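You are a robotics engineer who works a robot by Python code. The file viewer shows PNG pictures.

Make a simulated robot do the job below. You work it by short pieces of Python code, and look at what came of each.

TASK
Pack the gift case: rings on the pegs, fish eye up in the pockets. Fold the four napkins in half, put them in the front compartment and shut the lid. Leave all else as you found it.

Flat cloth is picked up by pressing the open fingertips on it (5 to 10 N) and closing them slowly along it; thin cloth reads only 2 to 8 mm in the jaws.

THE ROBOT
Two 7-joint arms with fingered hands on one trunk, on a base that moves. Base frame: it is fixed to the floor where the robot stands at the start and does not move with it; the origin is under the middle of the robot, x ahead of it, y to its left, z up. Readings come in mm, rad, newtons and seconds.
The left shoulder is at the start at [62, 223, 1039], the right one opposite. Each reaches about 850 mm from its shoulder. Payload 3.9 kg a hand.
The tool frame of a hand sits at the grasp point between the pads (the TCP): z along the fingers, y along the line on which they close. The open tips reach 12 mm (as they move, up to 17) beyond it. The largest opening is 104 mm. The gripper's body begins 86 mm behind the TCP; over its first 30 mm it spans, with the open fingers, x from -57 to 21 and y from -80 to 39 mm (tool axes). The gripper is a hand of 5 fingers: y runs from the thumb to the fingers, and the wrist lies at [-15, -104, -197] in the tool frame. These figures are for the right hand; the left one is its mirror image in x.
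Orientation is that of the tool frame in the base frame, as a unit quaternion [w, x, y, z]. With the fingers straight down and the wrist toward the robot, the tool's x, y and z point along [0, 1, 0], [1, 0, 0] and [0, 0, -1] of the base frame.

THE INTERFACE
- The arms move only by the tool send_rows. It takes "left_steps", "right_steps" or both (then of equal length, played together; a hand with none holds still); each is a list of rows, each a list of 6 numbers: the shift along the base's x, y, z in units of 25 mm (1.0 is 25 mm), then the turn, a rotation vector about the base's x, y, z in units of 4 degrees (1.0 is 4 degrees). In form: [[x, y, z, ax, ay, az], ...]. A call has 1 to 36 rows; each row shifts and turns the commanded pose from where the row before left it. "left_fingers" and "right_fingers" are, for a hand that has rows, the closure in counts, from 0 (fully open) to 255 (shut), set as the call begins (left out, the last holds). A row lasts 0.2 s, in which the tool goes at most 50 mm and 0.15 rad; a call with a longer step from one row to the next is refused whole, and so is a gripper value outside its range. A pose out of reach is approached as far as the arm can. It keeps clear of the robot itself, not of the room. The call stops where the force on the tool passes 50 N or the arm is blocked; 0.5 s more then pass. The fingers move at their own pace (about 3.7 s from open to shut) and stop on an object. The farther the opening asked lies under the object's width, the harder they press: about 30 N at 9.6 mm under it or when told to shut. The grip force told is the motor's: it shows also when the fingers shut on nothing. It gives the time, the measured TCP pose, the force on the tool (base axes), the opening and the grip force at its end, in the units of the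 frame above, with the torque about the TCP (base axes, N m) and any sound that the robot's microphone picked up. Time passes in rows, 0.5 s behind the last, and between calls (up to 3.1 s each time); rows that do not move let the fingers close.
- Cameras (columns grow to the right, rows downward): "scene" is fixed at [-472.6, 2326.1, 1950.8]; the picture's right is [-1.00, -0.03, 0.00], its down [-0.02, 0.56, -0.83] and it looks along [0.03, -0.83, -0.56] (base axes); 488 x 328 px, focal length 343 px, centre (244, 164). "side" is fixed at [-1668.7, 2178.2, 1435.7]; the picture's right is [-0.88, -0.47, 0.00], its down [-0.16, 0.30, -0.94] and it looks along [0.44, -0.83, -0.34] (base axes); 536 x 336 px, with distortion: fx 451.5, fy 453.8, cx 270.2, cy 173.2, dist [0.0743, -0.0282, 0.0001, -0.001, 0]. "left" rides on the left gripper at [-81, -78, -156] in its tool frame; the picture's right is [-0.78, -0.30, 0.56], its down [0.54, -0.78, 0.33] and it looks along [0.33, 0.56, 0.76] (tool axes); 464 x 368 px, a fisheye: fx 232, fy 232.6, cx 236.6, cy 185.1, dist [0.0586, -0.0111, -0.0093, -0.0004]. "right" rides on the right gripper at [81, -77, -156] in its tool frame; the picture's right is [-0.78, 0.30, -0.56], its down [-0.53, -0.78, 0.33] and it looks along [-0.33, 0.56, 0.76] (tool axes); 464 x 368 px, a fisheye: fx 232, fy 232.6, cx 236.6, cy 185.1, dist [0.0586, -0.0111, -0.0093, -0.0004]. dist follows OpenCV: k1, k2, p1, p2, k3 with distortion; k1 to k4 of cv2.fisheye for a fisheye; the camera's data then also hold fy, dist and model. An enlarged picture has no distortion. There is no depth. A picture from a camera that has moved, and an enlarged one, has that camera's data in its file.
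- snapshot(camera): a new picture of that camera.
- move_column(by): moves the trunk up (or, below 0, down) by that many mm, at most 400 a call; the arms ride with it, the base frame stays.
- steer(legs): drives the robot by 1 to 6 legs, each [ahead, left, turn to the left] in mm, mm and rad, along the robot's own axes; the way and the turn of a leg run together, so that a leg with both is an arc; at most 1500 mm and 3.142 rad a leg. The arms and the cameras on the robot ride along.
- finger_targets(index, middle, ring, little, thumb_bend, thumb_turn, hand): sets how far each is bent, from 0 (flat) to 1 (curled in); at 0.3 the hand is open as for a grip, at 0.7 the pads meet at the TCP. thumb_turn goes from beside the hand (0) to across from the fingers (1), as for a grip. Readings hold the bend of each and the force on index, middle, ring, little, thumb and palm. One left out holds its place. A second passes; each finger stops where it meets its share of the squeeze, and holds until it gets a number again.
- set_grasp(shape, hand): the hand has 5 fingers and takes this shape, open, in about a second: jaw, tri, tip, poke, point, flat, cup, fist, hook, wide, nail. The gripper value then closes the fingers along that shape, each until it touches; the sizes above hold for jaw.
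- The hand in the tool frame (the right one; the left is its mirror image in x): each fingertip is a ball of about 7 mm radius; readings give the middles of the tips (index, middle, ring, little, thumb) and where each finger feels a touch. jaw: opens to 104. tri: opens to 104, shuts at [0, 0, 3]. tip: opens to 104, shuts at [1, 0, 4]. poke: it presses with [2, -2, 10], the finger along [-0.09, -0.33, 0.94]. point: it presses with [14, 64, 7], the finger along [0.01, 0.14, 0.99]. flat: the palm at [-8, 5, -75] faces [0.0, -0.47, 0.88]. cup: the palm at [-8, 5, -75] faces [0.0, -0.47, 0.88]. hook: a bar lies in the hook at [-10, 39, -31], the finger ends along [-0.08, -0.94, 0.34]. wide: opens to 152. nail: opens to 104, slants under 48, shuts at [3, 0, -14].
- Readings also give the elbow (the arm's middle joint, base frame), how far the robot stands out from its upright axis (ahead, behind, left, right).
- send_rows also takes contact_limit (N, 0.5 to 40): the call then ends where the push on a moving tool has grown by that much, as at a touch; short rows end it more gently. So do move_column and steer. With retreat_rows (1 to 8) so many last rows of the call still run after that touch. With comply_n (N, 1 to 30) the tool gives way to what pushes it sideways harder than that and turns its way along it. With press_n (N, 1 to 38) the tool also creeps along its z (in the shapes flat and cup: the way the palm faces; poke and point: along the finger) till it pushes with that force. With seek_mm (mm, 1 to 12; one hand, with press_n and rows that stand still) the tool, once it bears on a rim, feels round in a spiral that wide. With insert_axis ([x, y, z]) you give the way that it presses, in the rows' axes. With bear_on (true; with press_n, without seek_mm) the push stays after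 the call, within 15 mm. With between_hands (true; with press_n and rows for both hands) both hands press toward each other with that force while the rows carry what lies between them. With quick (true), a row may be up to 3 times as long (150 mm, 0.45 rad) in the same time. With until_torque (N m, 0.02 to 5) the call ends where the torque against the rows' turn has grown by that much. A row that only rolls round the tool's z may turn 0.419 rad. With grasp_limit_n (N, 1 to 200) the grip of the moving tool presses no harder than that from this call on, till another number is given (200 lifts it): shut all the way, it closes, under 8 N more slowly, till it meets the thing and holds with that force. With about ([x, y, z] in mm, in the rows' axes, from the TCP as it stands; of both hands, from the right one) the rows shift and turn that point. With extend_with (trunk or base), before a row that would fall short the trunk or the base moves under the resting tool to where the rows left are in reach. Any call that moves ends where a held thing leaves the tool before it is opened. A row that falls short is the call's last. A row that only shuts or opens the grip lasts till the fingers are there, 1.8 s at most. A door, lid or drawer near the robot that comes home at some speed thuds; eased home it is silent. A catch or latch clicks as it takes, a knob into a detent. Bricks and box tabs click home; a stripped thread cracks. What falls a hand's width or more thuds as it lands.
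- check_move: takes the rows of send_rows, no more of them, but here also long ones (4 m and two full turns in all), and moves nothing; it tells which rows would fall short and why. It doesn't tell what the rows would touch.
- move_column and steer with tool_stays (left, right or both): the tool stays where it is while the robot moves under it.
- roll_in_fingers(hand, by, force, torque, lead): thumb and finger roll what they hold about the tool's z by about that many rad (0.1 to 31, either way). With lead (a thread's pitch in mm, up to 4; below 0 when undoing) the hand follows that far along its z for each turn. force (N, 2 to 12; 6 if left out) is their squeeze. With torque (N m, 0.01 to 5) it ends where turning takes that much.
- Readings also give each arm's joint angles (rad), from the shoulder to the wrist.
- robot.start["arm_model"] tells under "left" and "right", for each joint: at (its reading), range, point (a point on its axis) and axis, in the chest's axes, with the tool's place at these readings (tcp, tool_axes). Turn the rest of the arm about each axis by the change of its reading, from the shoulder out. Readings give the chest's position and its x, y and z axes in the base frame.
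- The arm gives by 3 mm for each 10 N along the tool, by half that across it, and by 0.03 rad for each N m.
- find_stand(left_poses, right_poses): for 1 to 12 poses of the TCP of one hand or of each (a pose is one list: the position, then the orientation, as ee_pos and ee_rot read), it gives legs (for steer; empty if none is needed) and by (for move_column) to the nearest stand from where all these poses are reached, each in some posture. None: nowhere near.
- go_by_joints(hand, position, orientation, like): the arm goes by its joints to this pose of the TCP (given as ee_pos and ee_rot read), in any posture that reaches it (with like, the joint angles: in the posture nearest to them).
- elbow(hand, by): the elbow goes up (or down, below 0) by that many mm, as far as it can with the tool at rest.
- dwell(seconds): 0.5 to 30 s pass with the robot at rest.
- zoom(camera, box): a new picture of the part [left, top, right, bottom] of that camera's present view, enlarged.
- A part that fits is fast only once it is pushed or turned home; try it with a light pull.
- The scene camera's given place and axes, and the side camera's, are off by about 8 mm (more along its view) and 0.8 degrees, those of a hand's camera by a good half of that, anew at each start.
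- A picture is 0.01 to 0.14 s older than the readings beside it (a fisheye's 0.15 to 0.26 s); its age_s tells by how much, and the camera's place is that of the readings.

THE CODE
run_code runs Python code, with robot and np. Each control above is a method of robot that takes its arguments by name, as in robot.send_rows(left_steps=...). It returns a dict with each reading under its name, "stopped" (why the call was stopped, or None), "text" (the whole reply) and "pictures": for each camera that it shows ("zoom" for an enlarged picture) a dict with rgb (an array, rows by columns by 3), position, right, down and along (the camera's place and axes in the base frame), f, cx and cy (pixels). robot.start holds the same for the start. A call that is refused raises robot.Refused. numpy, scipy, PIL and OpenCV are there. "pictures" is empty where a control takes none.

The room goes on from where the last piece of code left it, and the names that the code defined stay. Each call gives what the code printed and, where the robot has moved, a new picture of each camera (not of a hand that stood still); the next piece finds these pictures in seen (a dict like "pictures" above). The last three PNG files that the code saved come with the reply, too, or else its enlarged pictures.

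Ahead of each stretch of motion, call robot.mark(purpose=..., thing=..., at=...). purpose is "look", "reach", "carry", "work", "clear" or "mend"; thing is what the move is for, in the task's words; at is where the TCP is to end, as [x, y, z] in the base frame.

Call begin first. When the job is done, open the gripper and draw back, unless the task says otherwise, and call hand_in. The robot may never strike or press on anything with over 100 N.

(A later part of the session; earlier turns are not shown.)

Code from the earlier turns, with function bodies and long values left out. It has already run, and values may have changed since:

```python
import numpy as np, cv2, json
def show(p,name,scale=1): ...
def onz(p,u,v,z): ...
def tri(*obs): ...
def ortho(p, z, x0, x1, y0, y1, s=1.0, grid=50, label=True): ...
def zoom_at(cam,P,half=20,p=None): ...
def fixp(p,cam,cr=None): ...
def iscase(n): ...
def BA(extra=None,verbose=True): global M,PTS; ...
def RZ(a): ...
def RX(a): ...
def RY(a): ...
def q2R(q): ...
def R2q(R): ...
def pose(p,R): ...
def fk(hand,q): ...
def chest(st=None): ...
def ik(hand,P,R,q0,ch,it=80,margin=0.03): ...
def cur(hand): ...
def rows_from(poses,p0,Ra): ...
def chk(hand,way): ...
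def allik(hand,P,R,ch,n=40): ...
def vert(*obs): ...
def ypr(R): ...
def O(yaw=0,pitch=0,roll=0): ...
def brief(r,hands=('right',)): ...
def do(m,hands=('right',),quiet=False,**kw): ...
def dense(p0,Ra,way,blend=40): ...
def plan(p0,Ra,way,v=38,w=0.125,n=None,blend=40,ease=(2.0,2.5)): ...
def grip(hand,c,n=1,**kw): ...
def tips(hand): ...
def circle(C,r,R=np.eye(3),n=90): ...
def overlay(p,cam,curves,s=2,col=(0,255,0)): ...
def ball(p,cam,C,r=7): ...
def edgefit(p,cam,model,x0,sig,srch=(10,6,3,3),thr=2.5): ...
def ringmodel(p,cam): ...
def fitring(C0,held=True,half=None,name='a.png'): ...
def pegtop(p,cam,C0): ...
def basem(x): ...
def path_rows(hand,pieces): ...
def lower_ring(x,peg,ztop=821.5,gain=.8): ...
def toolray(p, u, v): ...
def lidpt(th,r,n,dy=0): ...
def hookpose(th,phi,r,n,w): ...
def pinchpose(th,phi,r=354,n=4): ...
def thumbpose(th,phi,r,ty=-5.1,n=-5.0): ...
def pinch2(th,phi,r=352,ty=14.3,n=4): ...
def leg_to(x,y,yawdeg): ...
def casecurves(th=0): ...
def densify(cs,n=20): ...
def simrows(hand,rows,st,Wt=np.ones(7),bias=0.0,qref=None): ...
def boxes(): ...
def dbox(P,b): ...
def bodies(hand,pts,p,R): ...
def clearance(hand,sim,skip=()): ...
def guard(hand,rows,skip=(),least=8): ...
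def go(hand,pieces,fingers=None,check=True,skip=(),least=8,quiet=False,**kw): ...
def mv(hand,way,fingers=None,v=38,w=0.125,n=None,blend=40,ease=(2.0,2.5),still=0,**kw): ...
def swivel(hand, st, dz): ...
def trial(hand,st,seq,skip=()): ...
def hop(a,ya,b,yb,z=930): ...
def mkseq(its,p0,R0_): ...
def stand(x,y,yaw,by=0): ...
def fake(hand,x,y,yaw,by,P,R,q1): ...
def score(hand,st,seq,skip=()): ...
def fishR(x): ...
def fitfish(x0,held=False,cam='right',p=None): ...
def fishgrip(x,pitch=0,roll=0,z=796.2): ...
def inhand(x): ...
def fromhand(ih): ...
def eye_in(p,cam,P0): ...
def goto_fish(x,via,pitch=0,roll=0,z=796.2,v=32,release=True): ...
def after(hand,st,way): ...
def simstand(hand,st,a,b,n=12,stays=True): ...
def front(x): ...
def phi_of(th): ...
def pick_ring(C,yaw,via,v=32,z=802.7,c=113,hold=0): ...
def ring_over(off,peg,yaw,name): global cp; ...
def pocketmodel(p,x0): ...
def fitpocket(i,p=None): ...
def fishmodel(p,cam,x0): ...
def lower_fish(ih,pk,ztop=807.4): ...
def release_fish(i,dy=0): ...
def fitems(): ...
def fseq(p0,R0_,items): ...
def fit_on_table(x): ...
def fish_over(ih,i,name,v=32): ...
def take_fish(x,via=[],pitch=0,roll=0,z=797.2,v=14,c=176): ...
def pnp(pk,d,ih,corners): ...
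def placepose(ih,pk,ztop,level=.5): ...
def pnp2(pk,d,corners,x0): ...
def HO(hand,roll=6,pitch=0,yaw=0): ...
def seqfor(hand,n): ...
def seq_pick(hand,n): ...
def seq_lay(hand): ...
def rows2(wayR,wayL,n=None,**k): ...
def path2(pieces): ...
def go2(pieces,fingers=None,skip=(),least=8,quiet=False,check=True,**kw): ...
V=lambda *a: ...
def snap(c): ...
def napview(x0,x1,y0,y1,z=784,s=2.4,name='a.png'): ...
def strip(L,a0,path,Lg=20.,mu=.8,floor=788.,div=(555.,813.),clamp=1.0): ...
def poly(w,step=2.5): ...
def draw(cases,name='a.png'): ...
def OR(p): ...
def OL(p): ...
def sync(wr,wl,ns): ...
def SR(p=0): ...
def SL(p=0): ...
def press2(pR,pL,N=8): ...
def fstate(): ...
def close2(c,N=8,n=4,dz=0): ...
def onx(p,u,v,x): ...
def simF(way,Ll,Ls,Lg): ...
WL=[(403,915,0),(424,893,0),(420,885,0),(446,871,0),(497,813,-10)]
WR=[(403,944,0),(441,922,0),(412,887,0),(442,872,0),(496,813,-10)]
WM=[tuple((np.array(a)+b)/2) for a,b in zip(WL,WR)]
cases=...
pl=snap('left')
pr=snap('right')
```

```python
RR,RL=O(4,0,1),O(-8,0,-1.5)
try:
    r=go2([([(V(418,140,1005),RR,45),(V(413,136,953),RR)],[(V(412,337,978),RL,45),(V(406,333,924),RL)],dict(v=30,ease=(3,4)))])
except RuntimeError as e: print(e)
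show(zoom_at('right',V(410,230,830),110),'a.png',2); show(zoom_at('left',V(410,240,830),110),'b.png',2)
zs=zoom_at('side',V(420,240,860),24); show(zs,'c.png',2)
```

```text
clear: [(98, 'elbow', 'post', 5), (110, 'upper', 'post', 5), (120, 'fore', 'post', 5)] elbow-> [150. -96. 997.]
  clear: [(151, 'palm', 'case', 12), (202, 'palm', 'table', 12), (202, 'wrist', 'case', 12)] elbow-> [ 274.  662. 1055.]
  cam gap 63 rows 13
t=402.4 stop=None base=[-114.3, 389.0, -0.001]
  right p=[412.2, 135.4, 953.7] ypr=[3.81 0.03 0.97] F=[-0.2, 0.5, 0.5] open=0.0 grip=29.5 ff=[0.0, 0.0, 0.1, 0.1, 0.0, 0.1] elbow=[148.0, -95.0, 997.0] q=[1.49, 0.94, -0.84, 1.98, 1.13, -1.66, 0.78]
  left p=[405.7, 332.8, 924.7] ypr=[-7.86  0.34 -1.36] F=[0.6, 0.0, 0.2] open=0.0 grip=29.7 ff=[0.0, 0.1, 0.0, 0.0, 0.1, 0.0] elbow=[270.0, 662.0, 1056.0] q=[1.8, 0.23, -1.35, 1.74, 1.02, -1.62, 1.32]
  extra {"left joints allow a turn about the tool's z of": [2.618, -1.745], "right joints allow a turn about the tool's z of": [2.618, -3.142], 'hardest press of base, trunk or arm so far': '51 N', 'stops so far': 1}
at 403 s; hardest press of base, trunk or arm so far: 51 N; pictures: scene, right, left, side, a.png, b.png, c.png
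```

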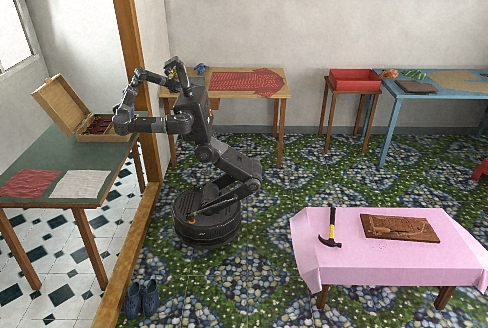

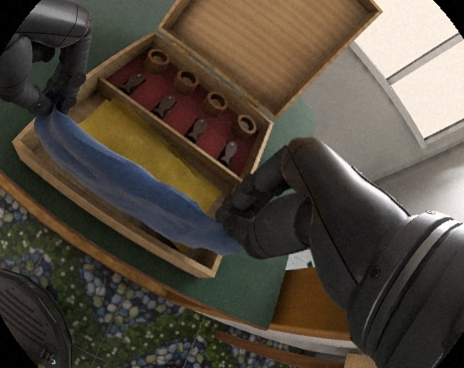

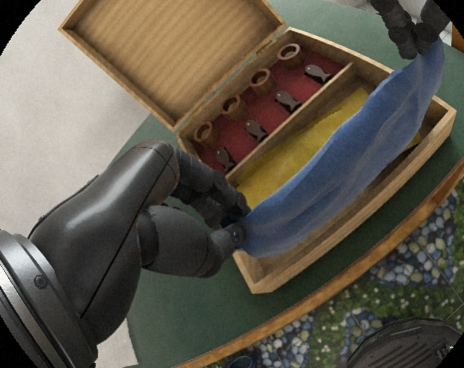

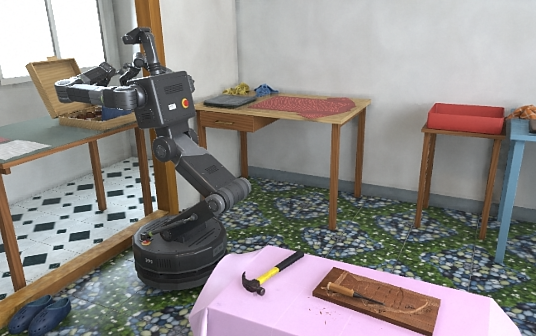

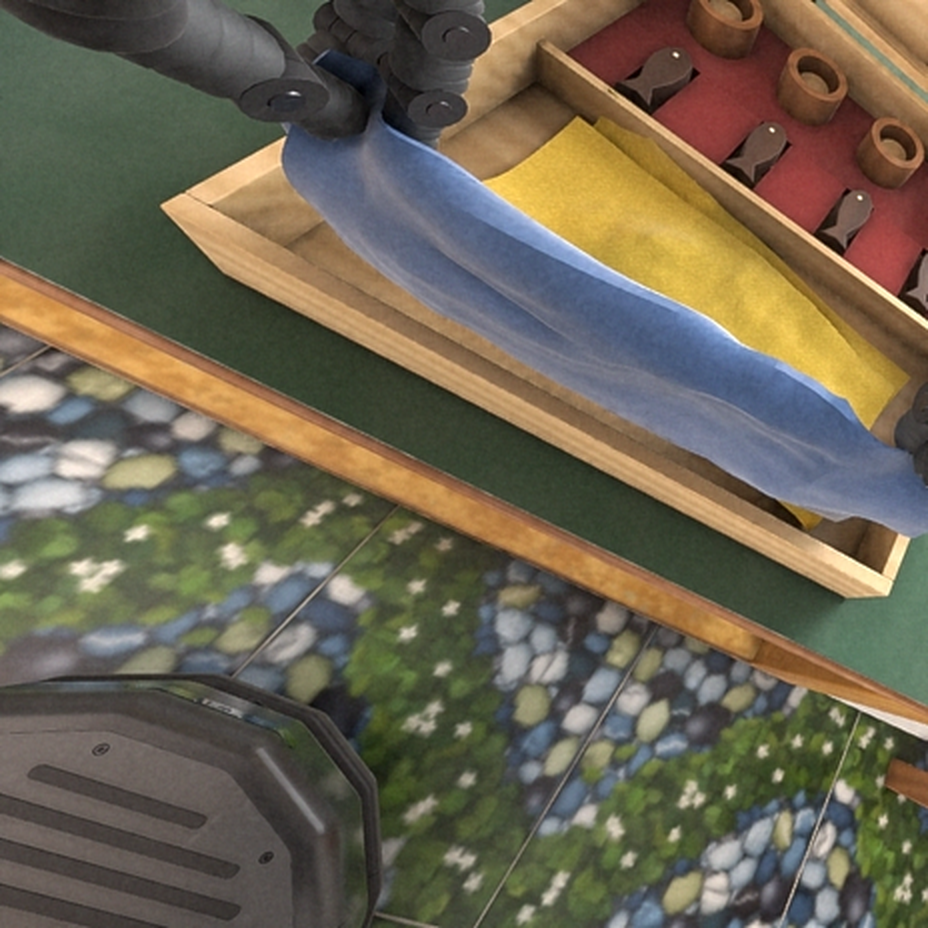

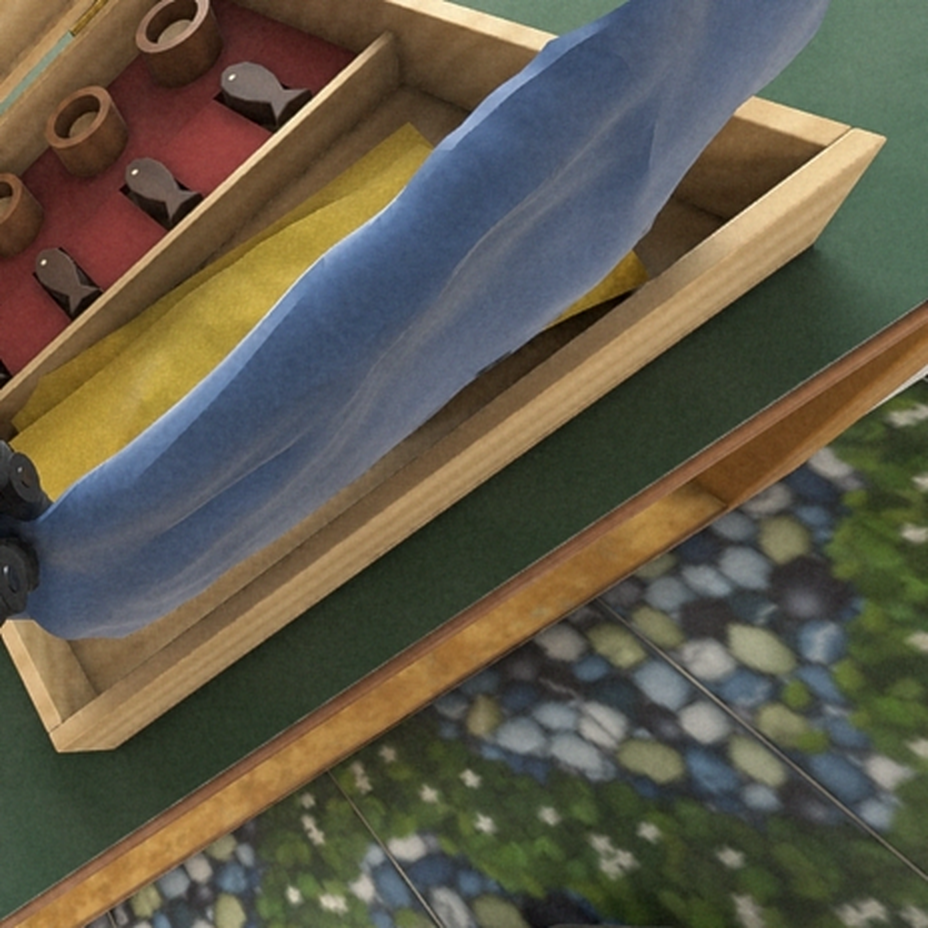

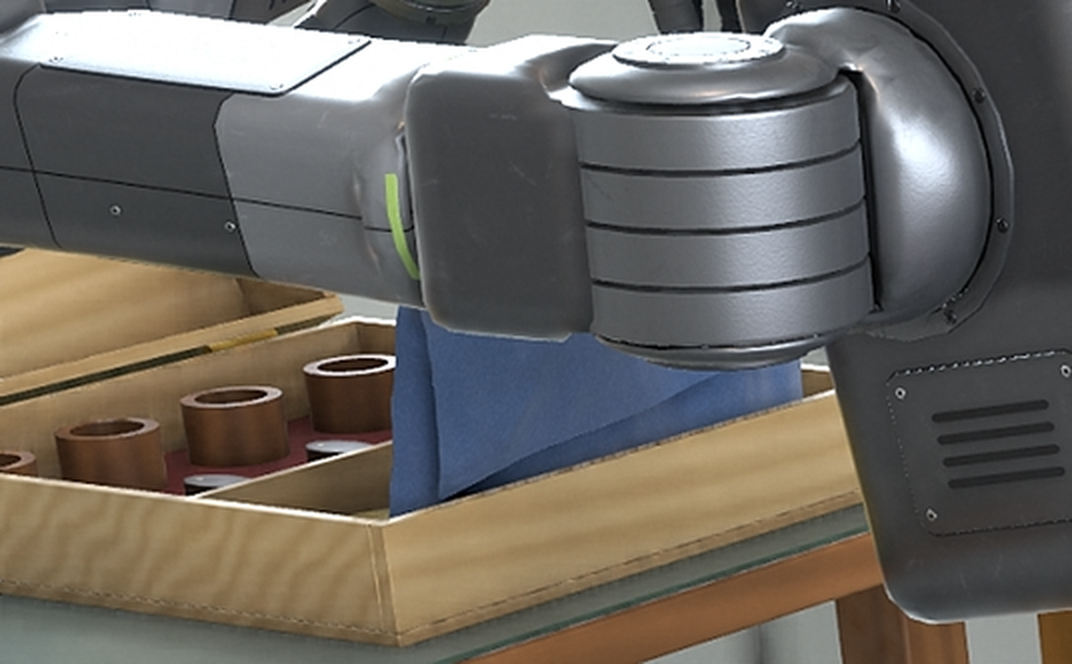

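```python
wr=[(V(408,136,940),RR),(V(420,136,931),RR),(V(453,136,922),RR)]
wl=[(V(402,333,910),RL),(V(413,333,900),RL),(V(444,333,891),RL)]
try:
    r=go2(sync(wr,wl,[2,2,5]))
except RuntimeError as e: print(e)
show(zoom_at('right',V(420,230,810),95),'a.png',2); show(zoom_at('left',V(420,240,810),95),'b.png',2)
```

```text
clear: [(114, 'fore', 'post', 8), (143, 'elbow', 'post', 8), (150, 'palm', 'case', 8)] elbow-> [163. -84. 982.]
  clear: [(118, 'palm', 'case', 8), (165, 'wrist', 'case', 8), (169, 'palm', 'table', 8)] elbow-> [ 273.  658. 1037.]
  cam gap 67 rows 9
t=404.9 stop=None base=[-114.3, 389.0, -0.001]
  right p=[453.3, 136.6, 922.3] ypr=[ 4.3  -0.12  1.14] F=[-0.3, 0.3, 0.3] open=0.0 grip=29.8 ff=[0.0, 0.1, 0.0, 0.1, 0.1, 0.1] elbow=[160.0, -82.0, 983.0] q=[1.44, 0.88, -0.88, 1.85, 1.05, -1.56, 0.7]
  left p=[443.3, 332.8, 891.2] ypr=[-7.79 -0.31 -1.4 ] F=[0.5, 0.4, 0.0] open=0.0 grip=29.7 ff=[0.0, 0.0, 0.0, 0.0, 0.0, 0.1] elbow=[271.0, 658.0, 1035.0] q=[1.74, 0.22, -1.38, 1.62, 0.96, -1.52, 1.23]
  extra {"left joints allow a turn about the tool's z of": [2.269, -1.571], "right joints allow a turn about the tool's z of": [2.793, -2.269], 'hardest press of base, trunk or arm so far': '51 N', 'stops so far': 1}
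at 405 s; hardest press of base, trunk or arm so far: 51 N; pictures: scene, right, left, side, a.png, b.png
```

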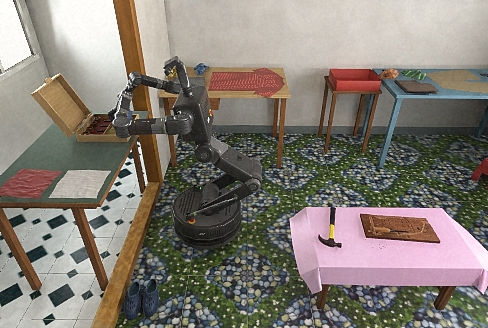

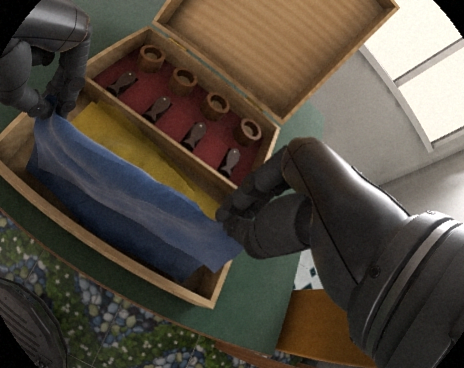

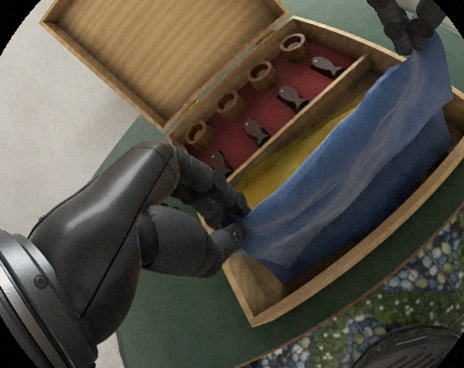

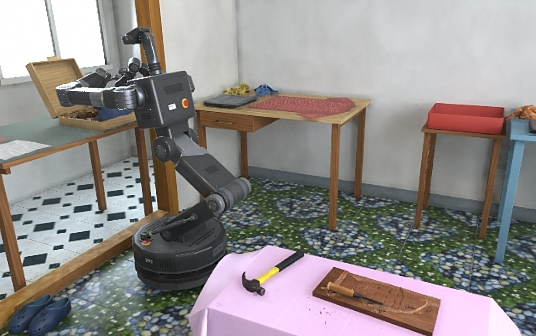

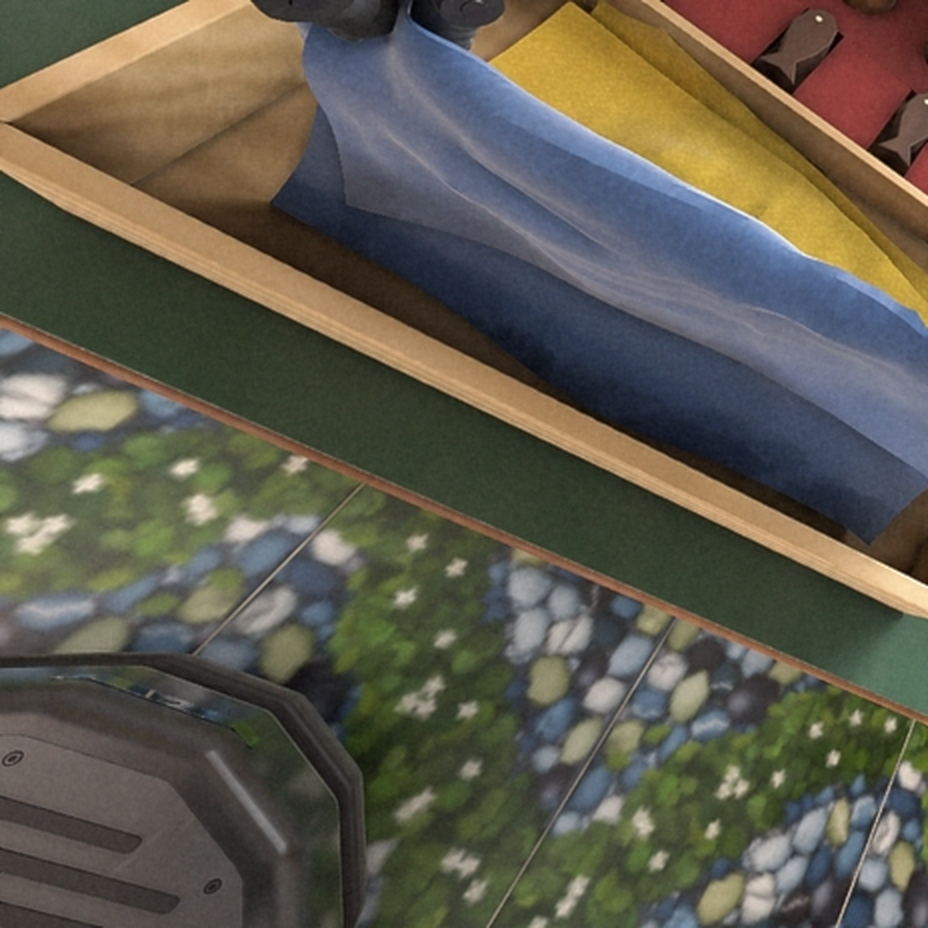

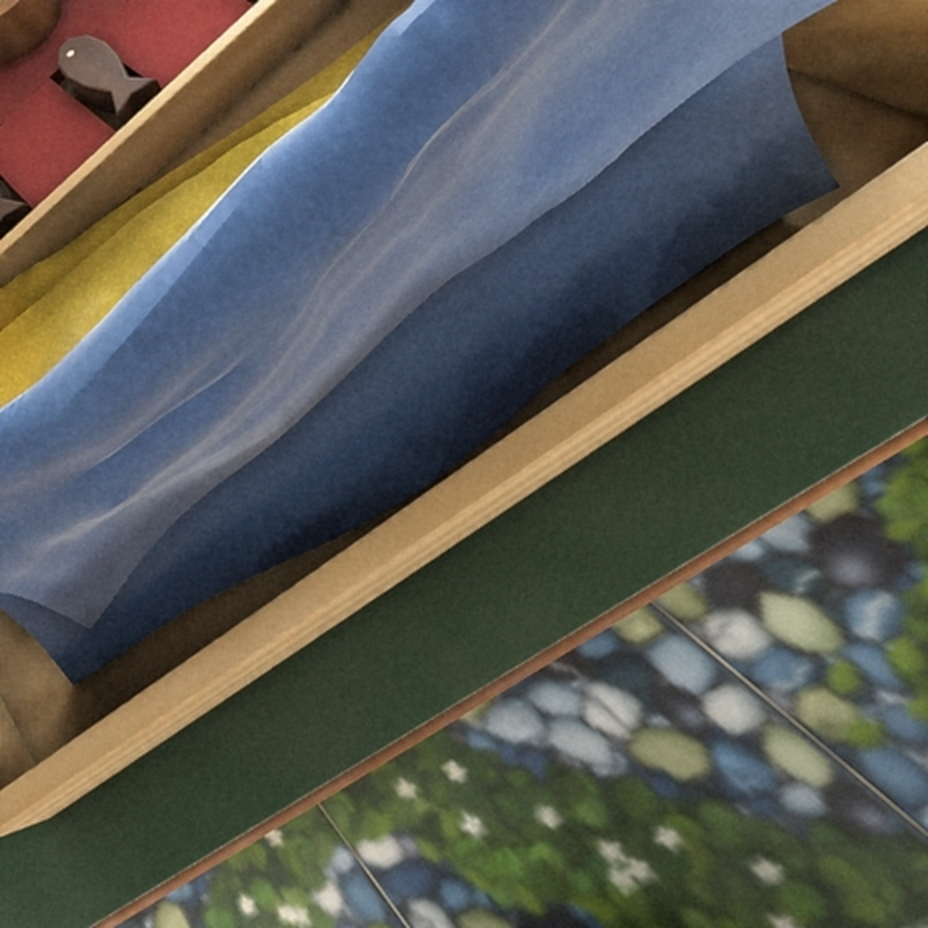

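```python
zr=zoom_at('right',V(420,230,810),95); zl=zoom_at('left',V(420,240,810),95); pl=snap('left'); pr=snap('right')
def t2(a,b,pa=None,pb=None,s=2): return tri((fixp(pa or zr,'right'),a[0]/s,a[1]/s),(fixp(pb or zl,'left'),b[0]/s,b[1]/s))
print('longL',t2((272,205),(75,684))); print('shortL',t2((347,204),(90,628))); print('longR',t2((870,545),(838,186))); print('shortR',t2((215,272.5),(453,97),pr,pl,1))
print('mid long',onz(fixp(zr,'right'),560/2,392/2,789),onz(fixp(zl,'left'),480/2,452/2,789))
```

```text
longL (array([411.63, 359.1 , 781.11]), [0.1, 0.1])
shortL (array([421.49, 340.36, 793.29]), [0.1, 0.1])
longR (array([408.49, 108.96, 790.04]), [0.0, 0.0])
shortR (array([430.2 ,  96.94, 840.61]), [0.1, 0.1])
mid long [402.66 247.63 789.  ] [402.31 214.15 789.  ]
at 405 s; hardest press of base, trunk or arm so far: 51 N; pictures: 781_zoom.png, 783_zoom.png
```

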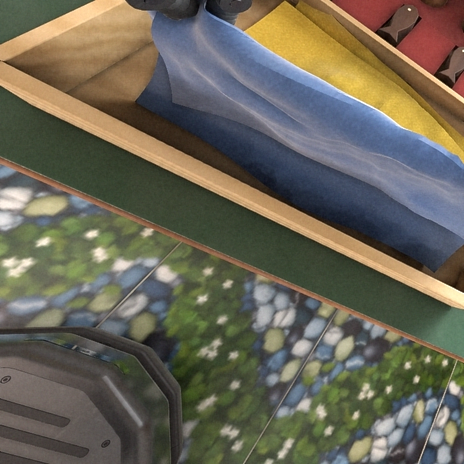

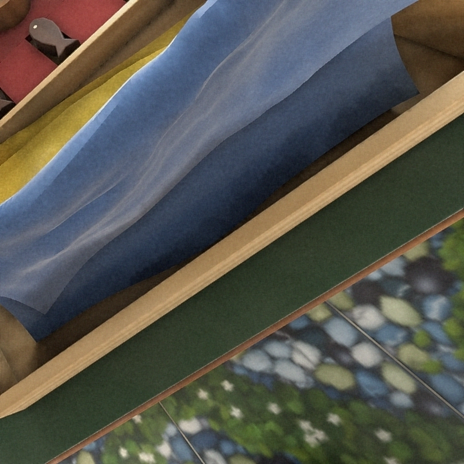

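```python
wr=[(V(428,139,892),RR),(V(432,140,883),RR),(V(456,140,864),O(4,-3,1)),(V(491,139,816),O(4,-12,1))]
wl=[(V(433,336,890),RL),(V(435,337,884),RL),(V(456,337,864),O(-8,-3,-1.5)),(V(490,336,815),O(-8,-12,-1.5))]
try:
    r=go2(sync(wr,wl,[4,1,3,7]))
except RuntimeError as e: print(e)
napview(370,600,70,410,z=792,s=2.2)
show(zoom_at('right',V(450,250,800),100),'b.png',2); show(zoom_at('left',V(450,230,800),100),'c.png',2)
```

```text
clear: [(39, 'palm', 'case', 14), (89, 'palm', 'table', 14), (96, 'fore', 'post', 14)] elbow-> [189. -47. 950.]
  clear: [(38, 'palm', 'case', 14), (88, 'palm', 'table', 14), (101, 'wrist', 'case', 14)] elbow-> [ 275.  623. 1003.]
  cam gap 52 rows 15
Traceback (most recent call last):
  File "code162", line 4, in <module>
    r=go2(sync(wr,wl,[4,1,3,7]))
  File "code124", line 18, in go2
    guard('right',a,skip,least); guard('left',b,skip,least); print('  cam gap',round(gap),'rows',len(a)); assert gap>55
                                                                                                                 ^^^^^^
AssertionError
at 405 s; hardest press of base, trunk or arm so far: 51 N; pictures: scene, side
```

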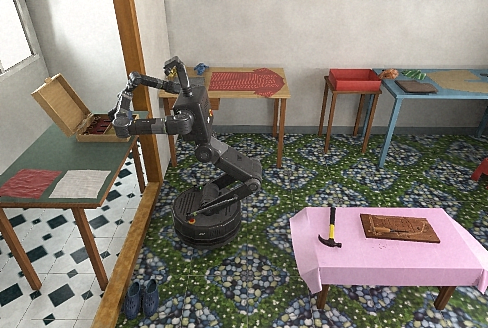

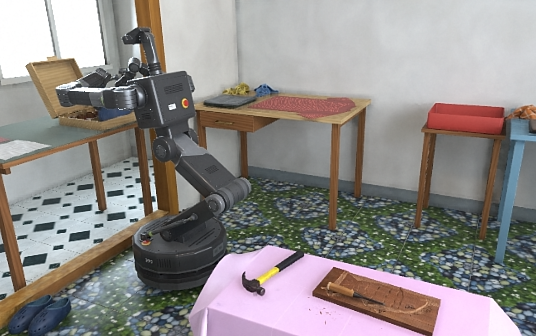

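```python
wr=[(V(428,139,892),O(4,0,2)),(V(432,140,883),O(4,0,2)),(V(456,140,864),O(4,-3,3)),(V(491,139,816),O(4,-12,4.5))]
wl=[(V(433,336,890),O(-8,0,-2)),(V(435,337,884),O(-8,0,-2)),(V(456,337,864),O(-8,-3,-3)),(V(490,336,815),O(-8,-12,-4.5))]
try:
    r=go2(sync(wr,wl,[4,1,3,7]))
except RuntimeError as e: print(e)
napview(370,600,70,410,z=792,s=2.2)
show(zoom_at('right',V(450,250,800),100),'b.png',2); show(zoom_at('left',V(450,230,800),100),'c.png',2)
```

```text
clear: [(36, 'palm', 'case', 14), (87, 'palm', 'table', 14), (92, 'fore', 'post', 14)] elbow-> [185. -51. 947.]
  clear: [(35, 'palm', 'case', 14), (86, 'palm', 'table', 14), (100, 'wrist', 'case', 14)] elbow-> [274. 631. 998.]
  cam gap 63 rows 15
t=408.5 stop=None base=[-114.3, 389.0, -0.001]
  right p=[490.8, 138.5, 816.4] ypr=[  4.02 -11.55   4.32] F=[-0.2, 0.0, 0.4] open=0.0 grip=30.3 ff=[0.0, 0.0, 0.0, 0.0, 0.0, 0.0] elbow=[181.0, -52.0, 950.0] q=[1.35, 0.76, -0.96, 1.53, 1.07, -1.45, 0.58]
  left p=[490.6, 336.0, 814.2] ypr=[ -8.47 -11.72  -4.63] F=[0.4, 0.3, 0.3] open=0.0 grip=29.7 ff=[0.0, 0.1, 0.0, 0.0, 0.0, 0.1] elbow=[272.0, 634.0, 998.0] q=[1.63, 0.14, -1.39, 1.25, 1.08, -1.36, 0.99]
  extra {"left joints allow a turn about the tool's z of": [1.396, -1.222], "right joints allow a turn about the tool's z of": [2.094, -1.571], 'hardest press of base, trunk or arm so far': '51 N', 'stops so far': 1}
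at 409 s; hardest press of base, trunk or arm so far: 51 N; pictures: scene, right, left, side, a.png, b.png, c.png
```

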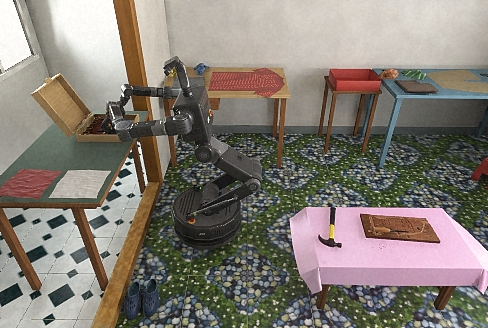

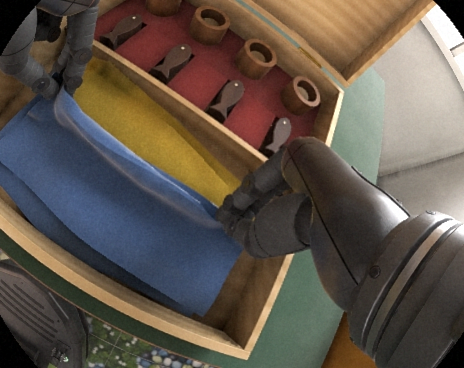

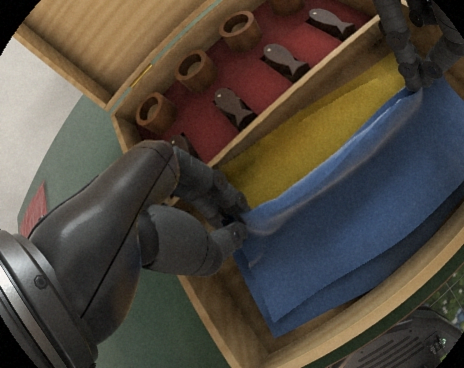

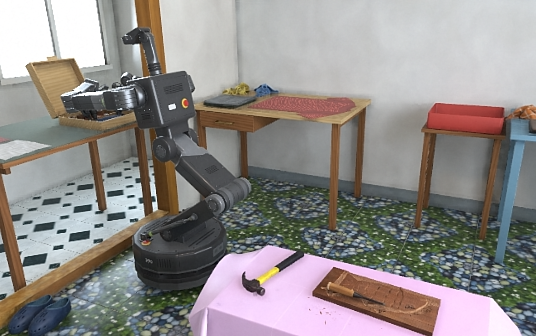

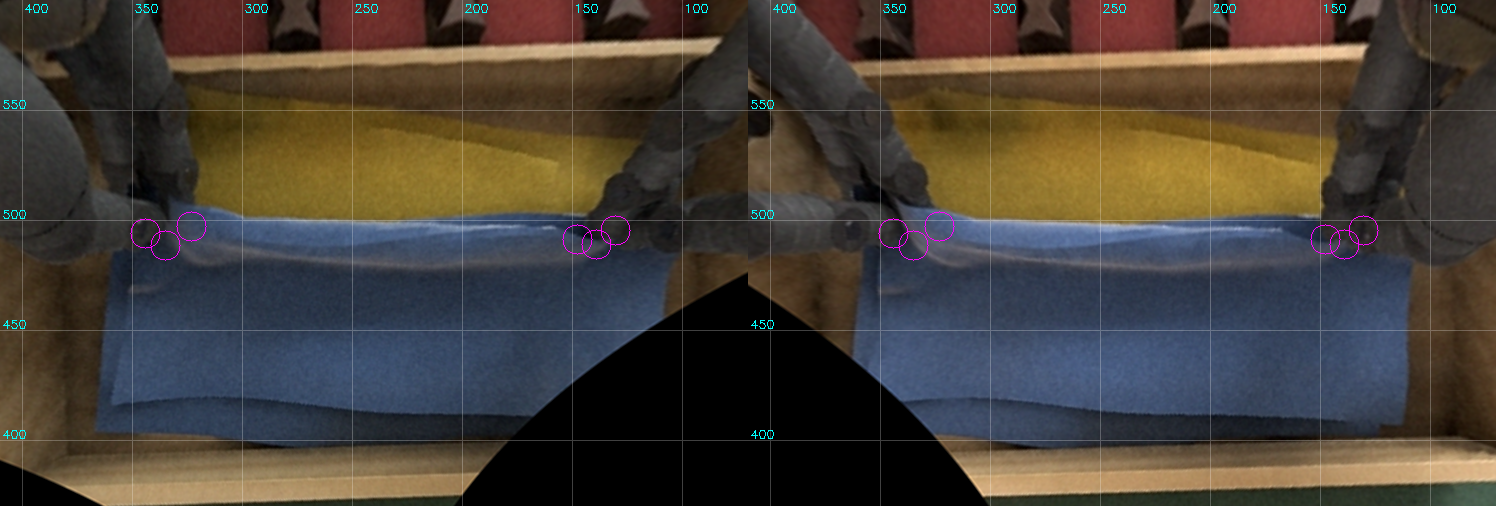

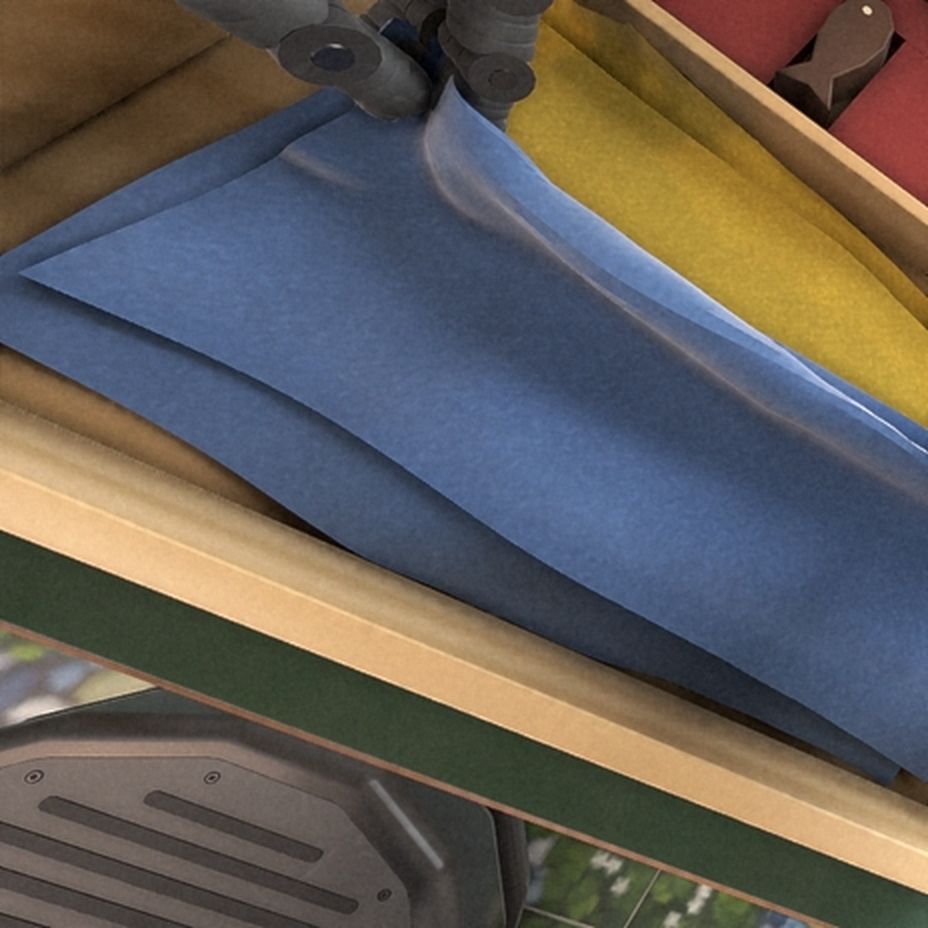

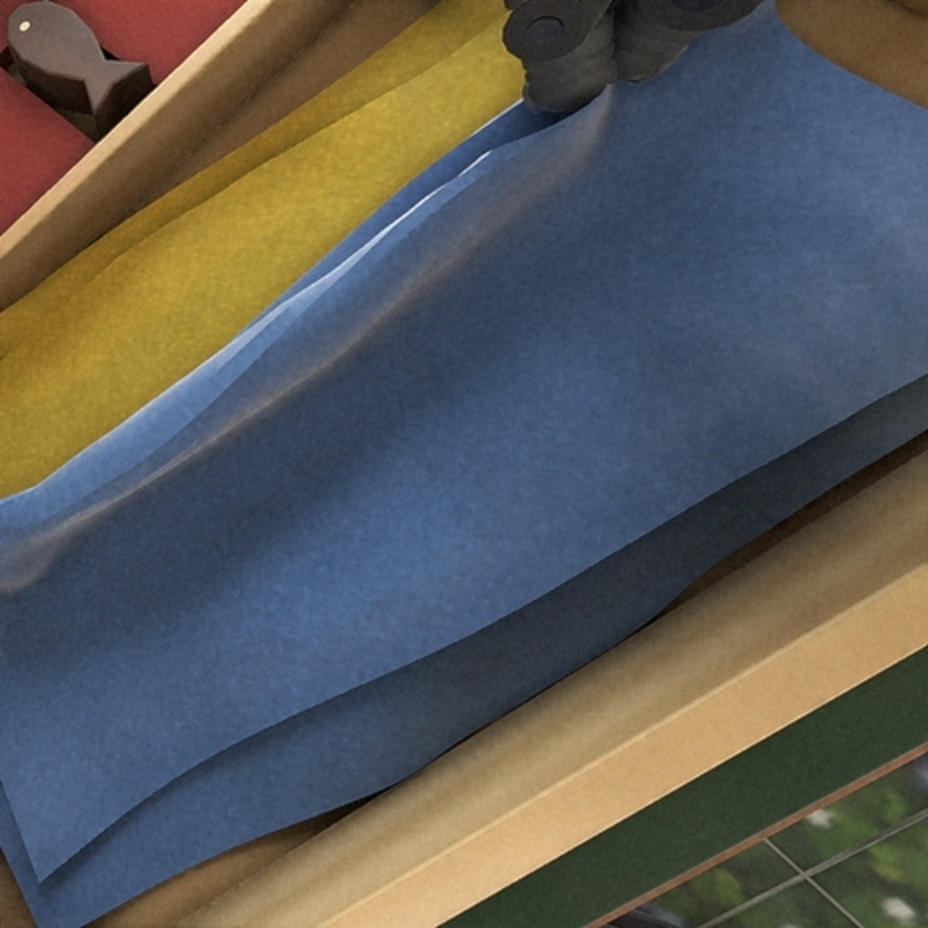

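```python
robot.mark(purpose='work',thing='blue napkin',at=[519.,139.,806.])
try:
    r=go2([('hold',1),([(V(503,139,824),O(4,2,4.5))],[(V(503,336,816),O(-8,2,-4.5))],dict(n=3,ease=(1.5,0))),([(V(518,139,820),O(4,14,4.5))],[(V(521,336,814),O(-8,14,-4.5))],dict(n=3,ease=(0,1.5)))],fingers=207,quiet=True)
    napview(370,600,70,410,z=795,s=2.2)
    r=go2([([(V(518,139,811),O(4,14,4.5))],[(V(521,336,810),O(-8,14,-4.5))],dict(n=2,ease=(1,1))),('hold',3)],press_n=3,insert_axis=[0,0,-1],check=False)
except RuntimeError as e: print(e)
napview(370,600,70,410,z=795,s=2.2,name='b.png')
```

```text
clear: [(37, 'palm', 'case', 0), (71, 'wrist', 'case', 6), (88, 'palm', 'table', 0)] elbow-> [138. -85. 923.]
  clear: [(35, 'palm', 'case', 0), (65, 'wrist', 'case', 6), (85, 'palm', 'table', 0)] elbow-> [267. 669. 978.]
  cam gap 71 rows 7
t=412.8 stop=None base=[-114.4, 389.0, -0.001]
  right p=[518.1, 138.5, 805.4] ypr=[ 3.68 13.89  4.7 ] F=[-0.4, 0.1, 1.1] open=19.2 grip=0.1 ff=[0.1, 0.0, 0.0, 0.0, 0.0, 0.0] elbow=[133.0, -83.0, 920.0] q=[1.14, 0.89, -0.93, 1.76, 0.71, -1.02, 0.77]
  left p=[519.4, 335.2, 811.8] ypr=[-8.21 14.24 -4.29] F=[-2.7, -0.1, 2.8] open=19.2 grip=0.1 ff=[0.0, 4.1, 0.1, 0.0, 0.0, 0.0] elbow=[264.0, 669.0, 977.0] q=[1.57, 0.25, -1.5, 1.52, 0.56, -1.18, 1.31]
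  extra {'left_mean force': [-2.26, 0.14, 3.66], 'left_touch': [None, [10.9, 27.8, 3.6], None, None, None], 'right_mean force': [-0.24, 0.21, 0.53], "left joints allow a turn about the tool's z of": [2.094, -1.745], "right joints allow a turn about the tool's z of": [2.618, -3.142], 'hardest press of base, trunk or arm so far': '51 N', 'stops so far': 1}
at 413 s; hardest press of base, trunk or arm so far: 51 N; pictures: scene, right, left, side, a.png, b.png
```

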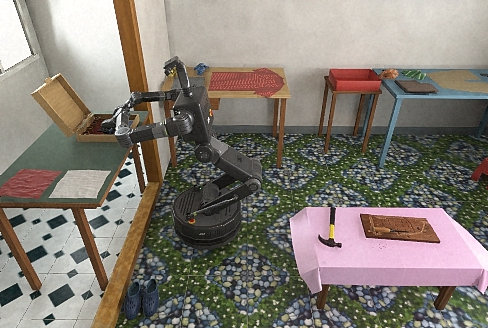

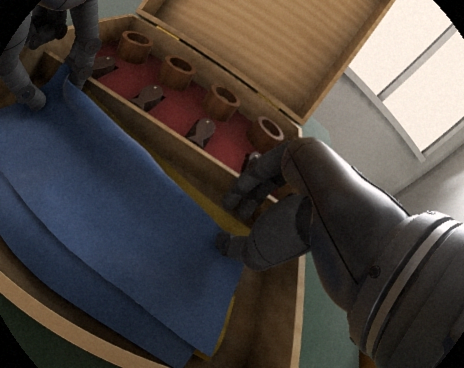

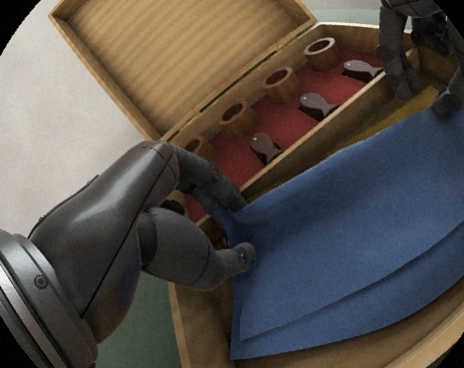

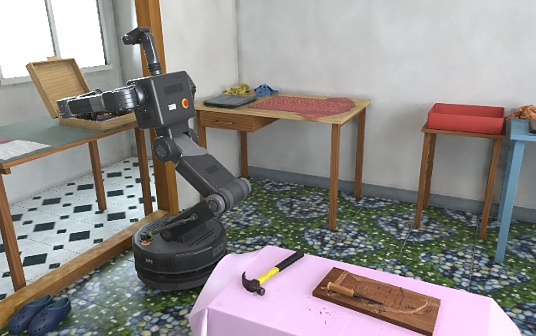

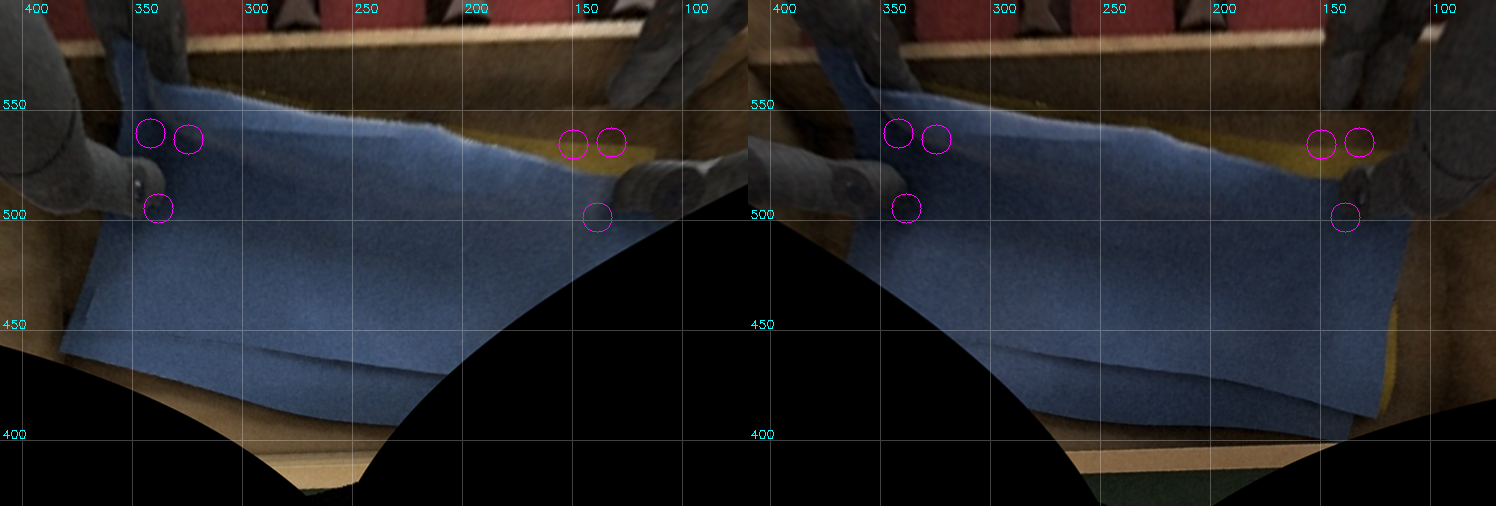

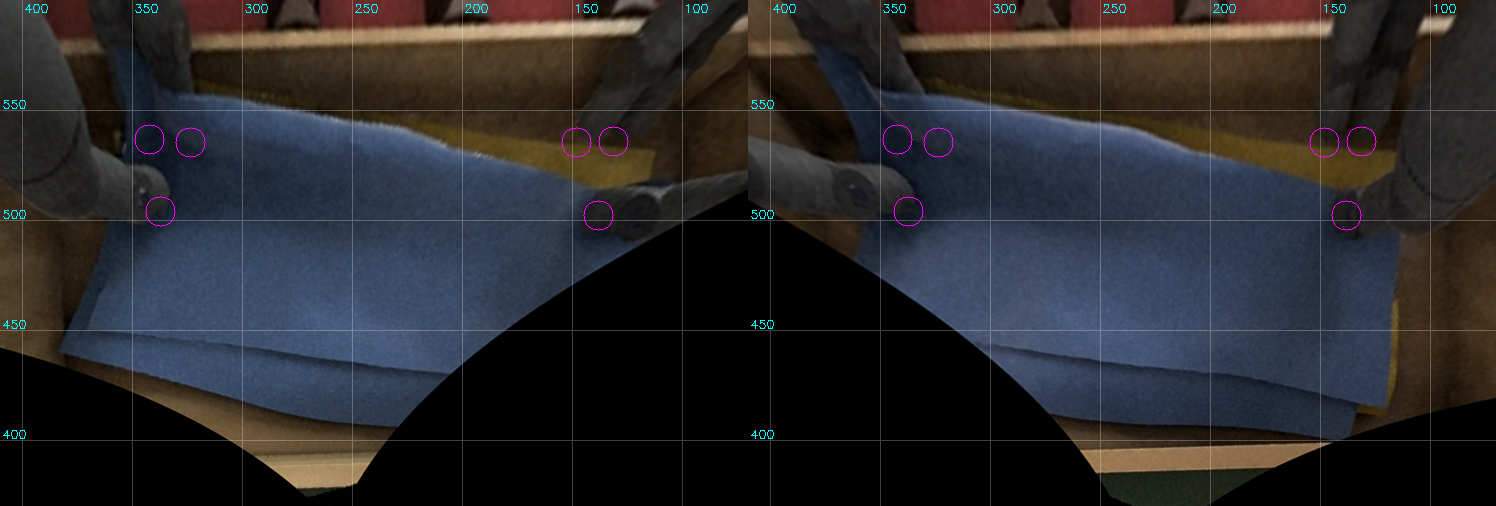

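```python
show(zoom_at('right',cur('left')[0],35),'a.png',2); show(zoom_at('left',cur('left')[0]+[10,0,0],45),'b.png',2)
show(zoom_at('scene',V(520,330,820),12),'c.png',2); fstate()
```

```text
right p [518.1, 138.5, 805.4] F [-0.4, 0.1, 1.1] meanF [-0.24, 0.21, 0.53] open 19.2 grip 0.1 tips [[8.2, 17.3, 3.7], [-8.8, 16.7, 3.2], [0.2, -17.4, 3.7]]
  left p [519.4, 335.2, 811.8] F [-2.7, -0.1, 2.8] meanF [-2.26, 0.14, 3.66] open 19.2 grip 0.1 tips [[-9.2, 16.9, 4.0], [9.4, 15.8, 3.2], [0.0, -17.2, 3.2]]
at 413 s; hardest press of base, trunk or arm so far: 51 N; pictures: a.png, b.png, c.png
```

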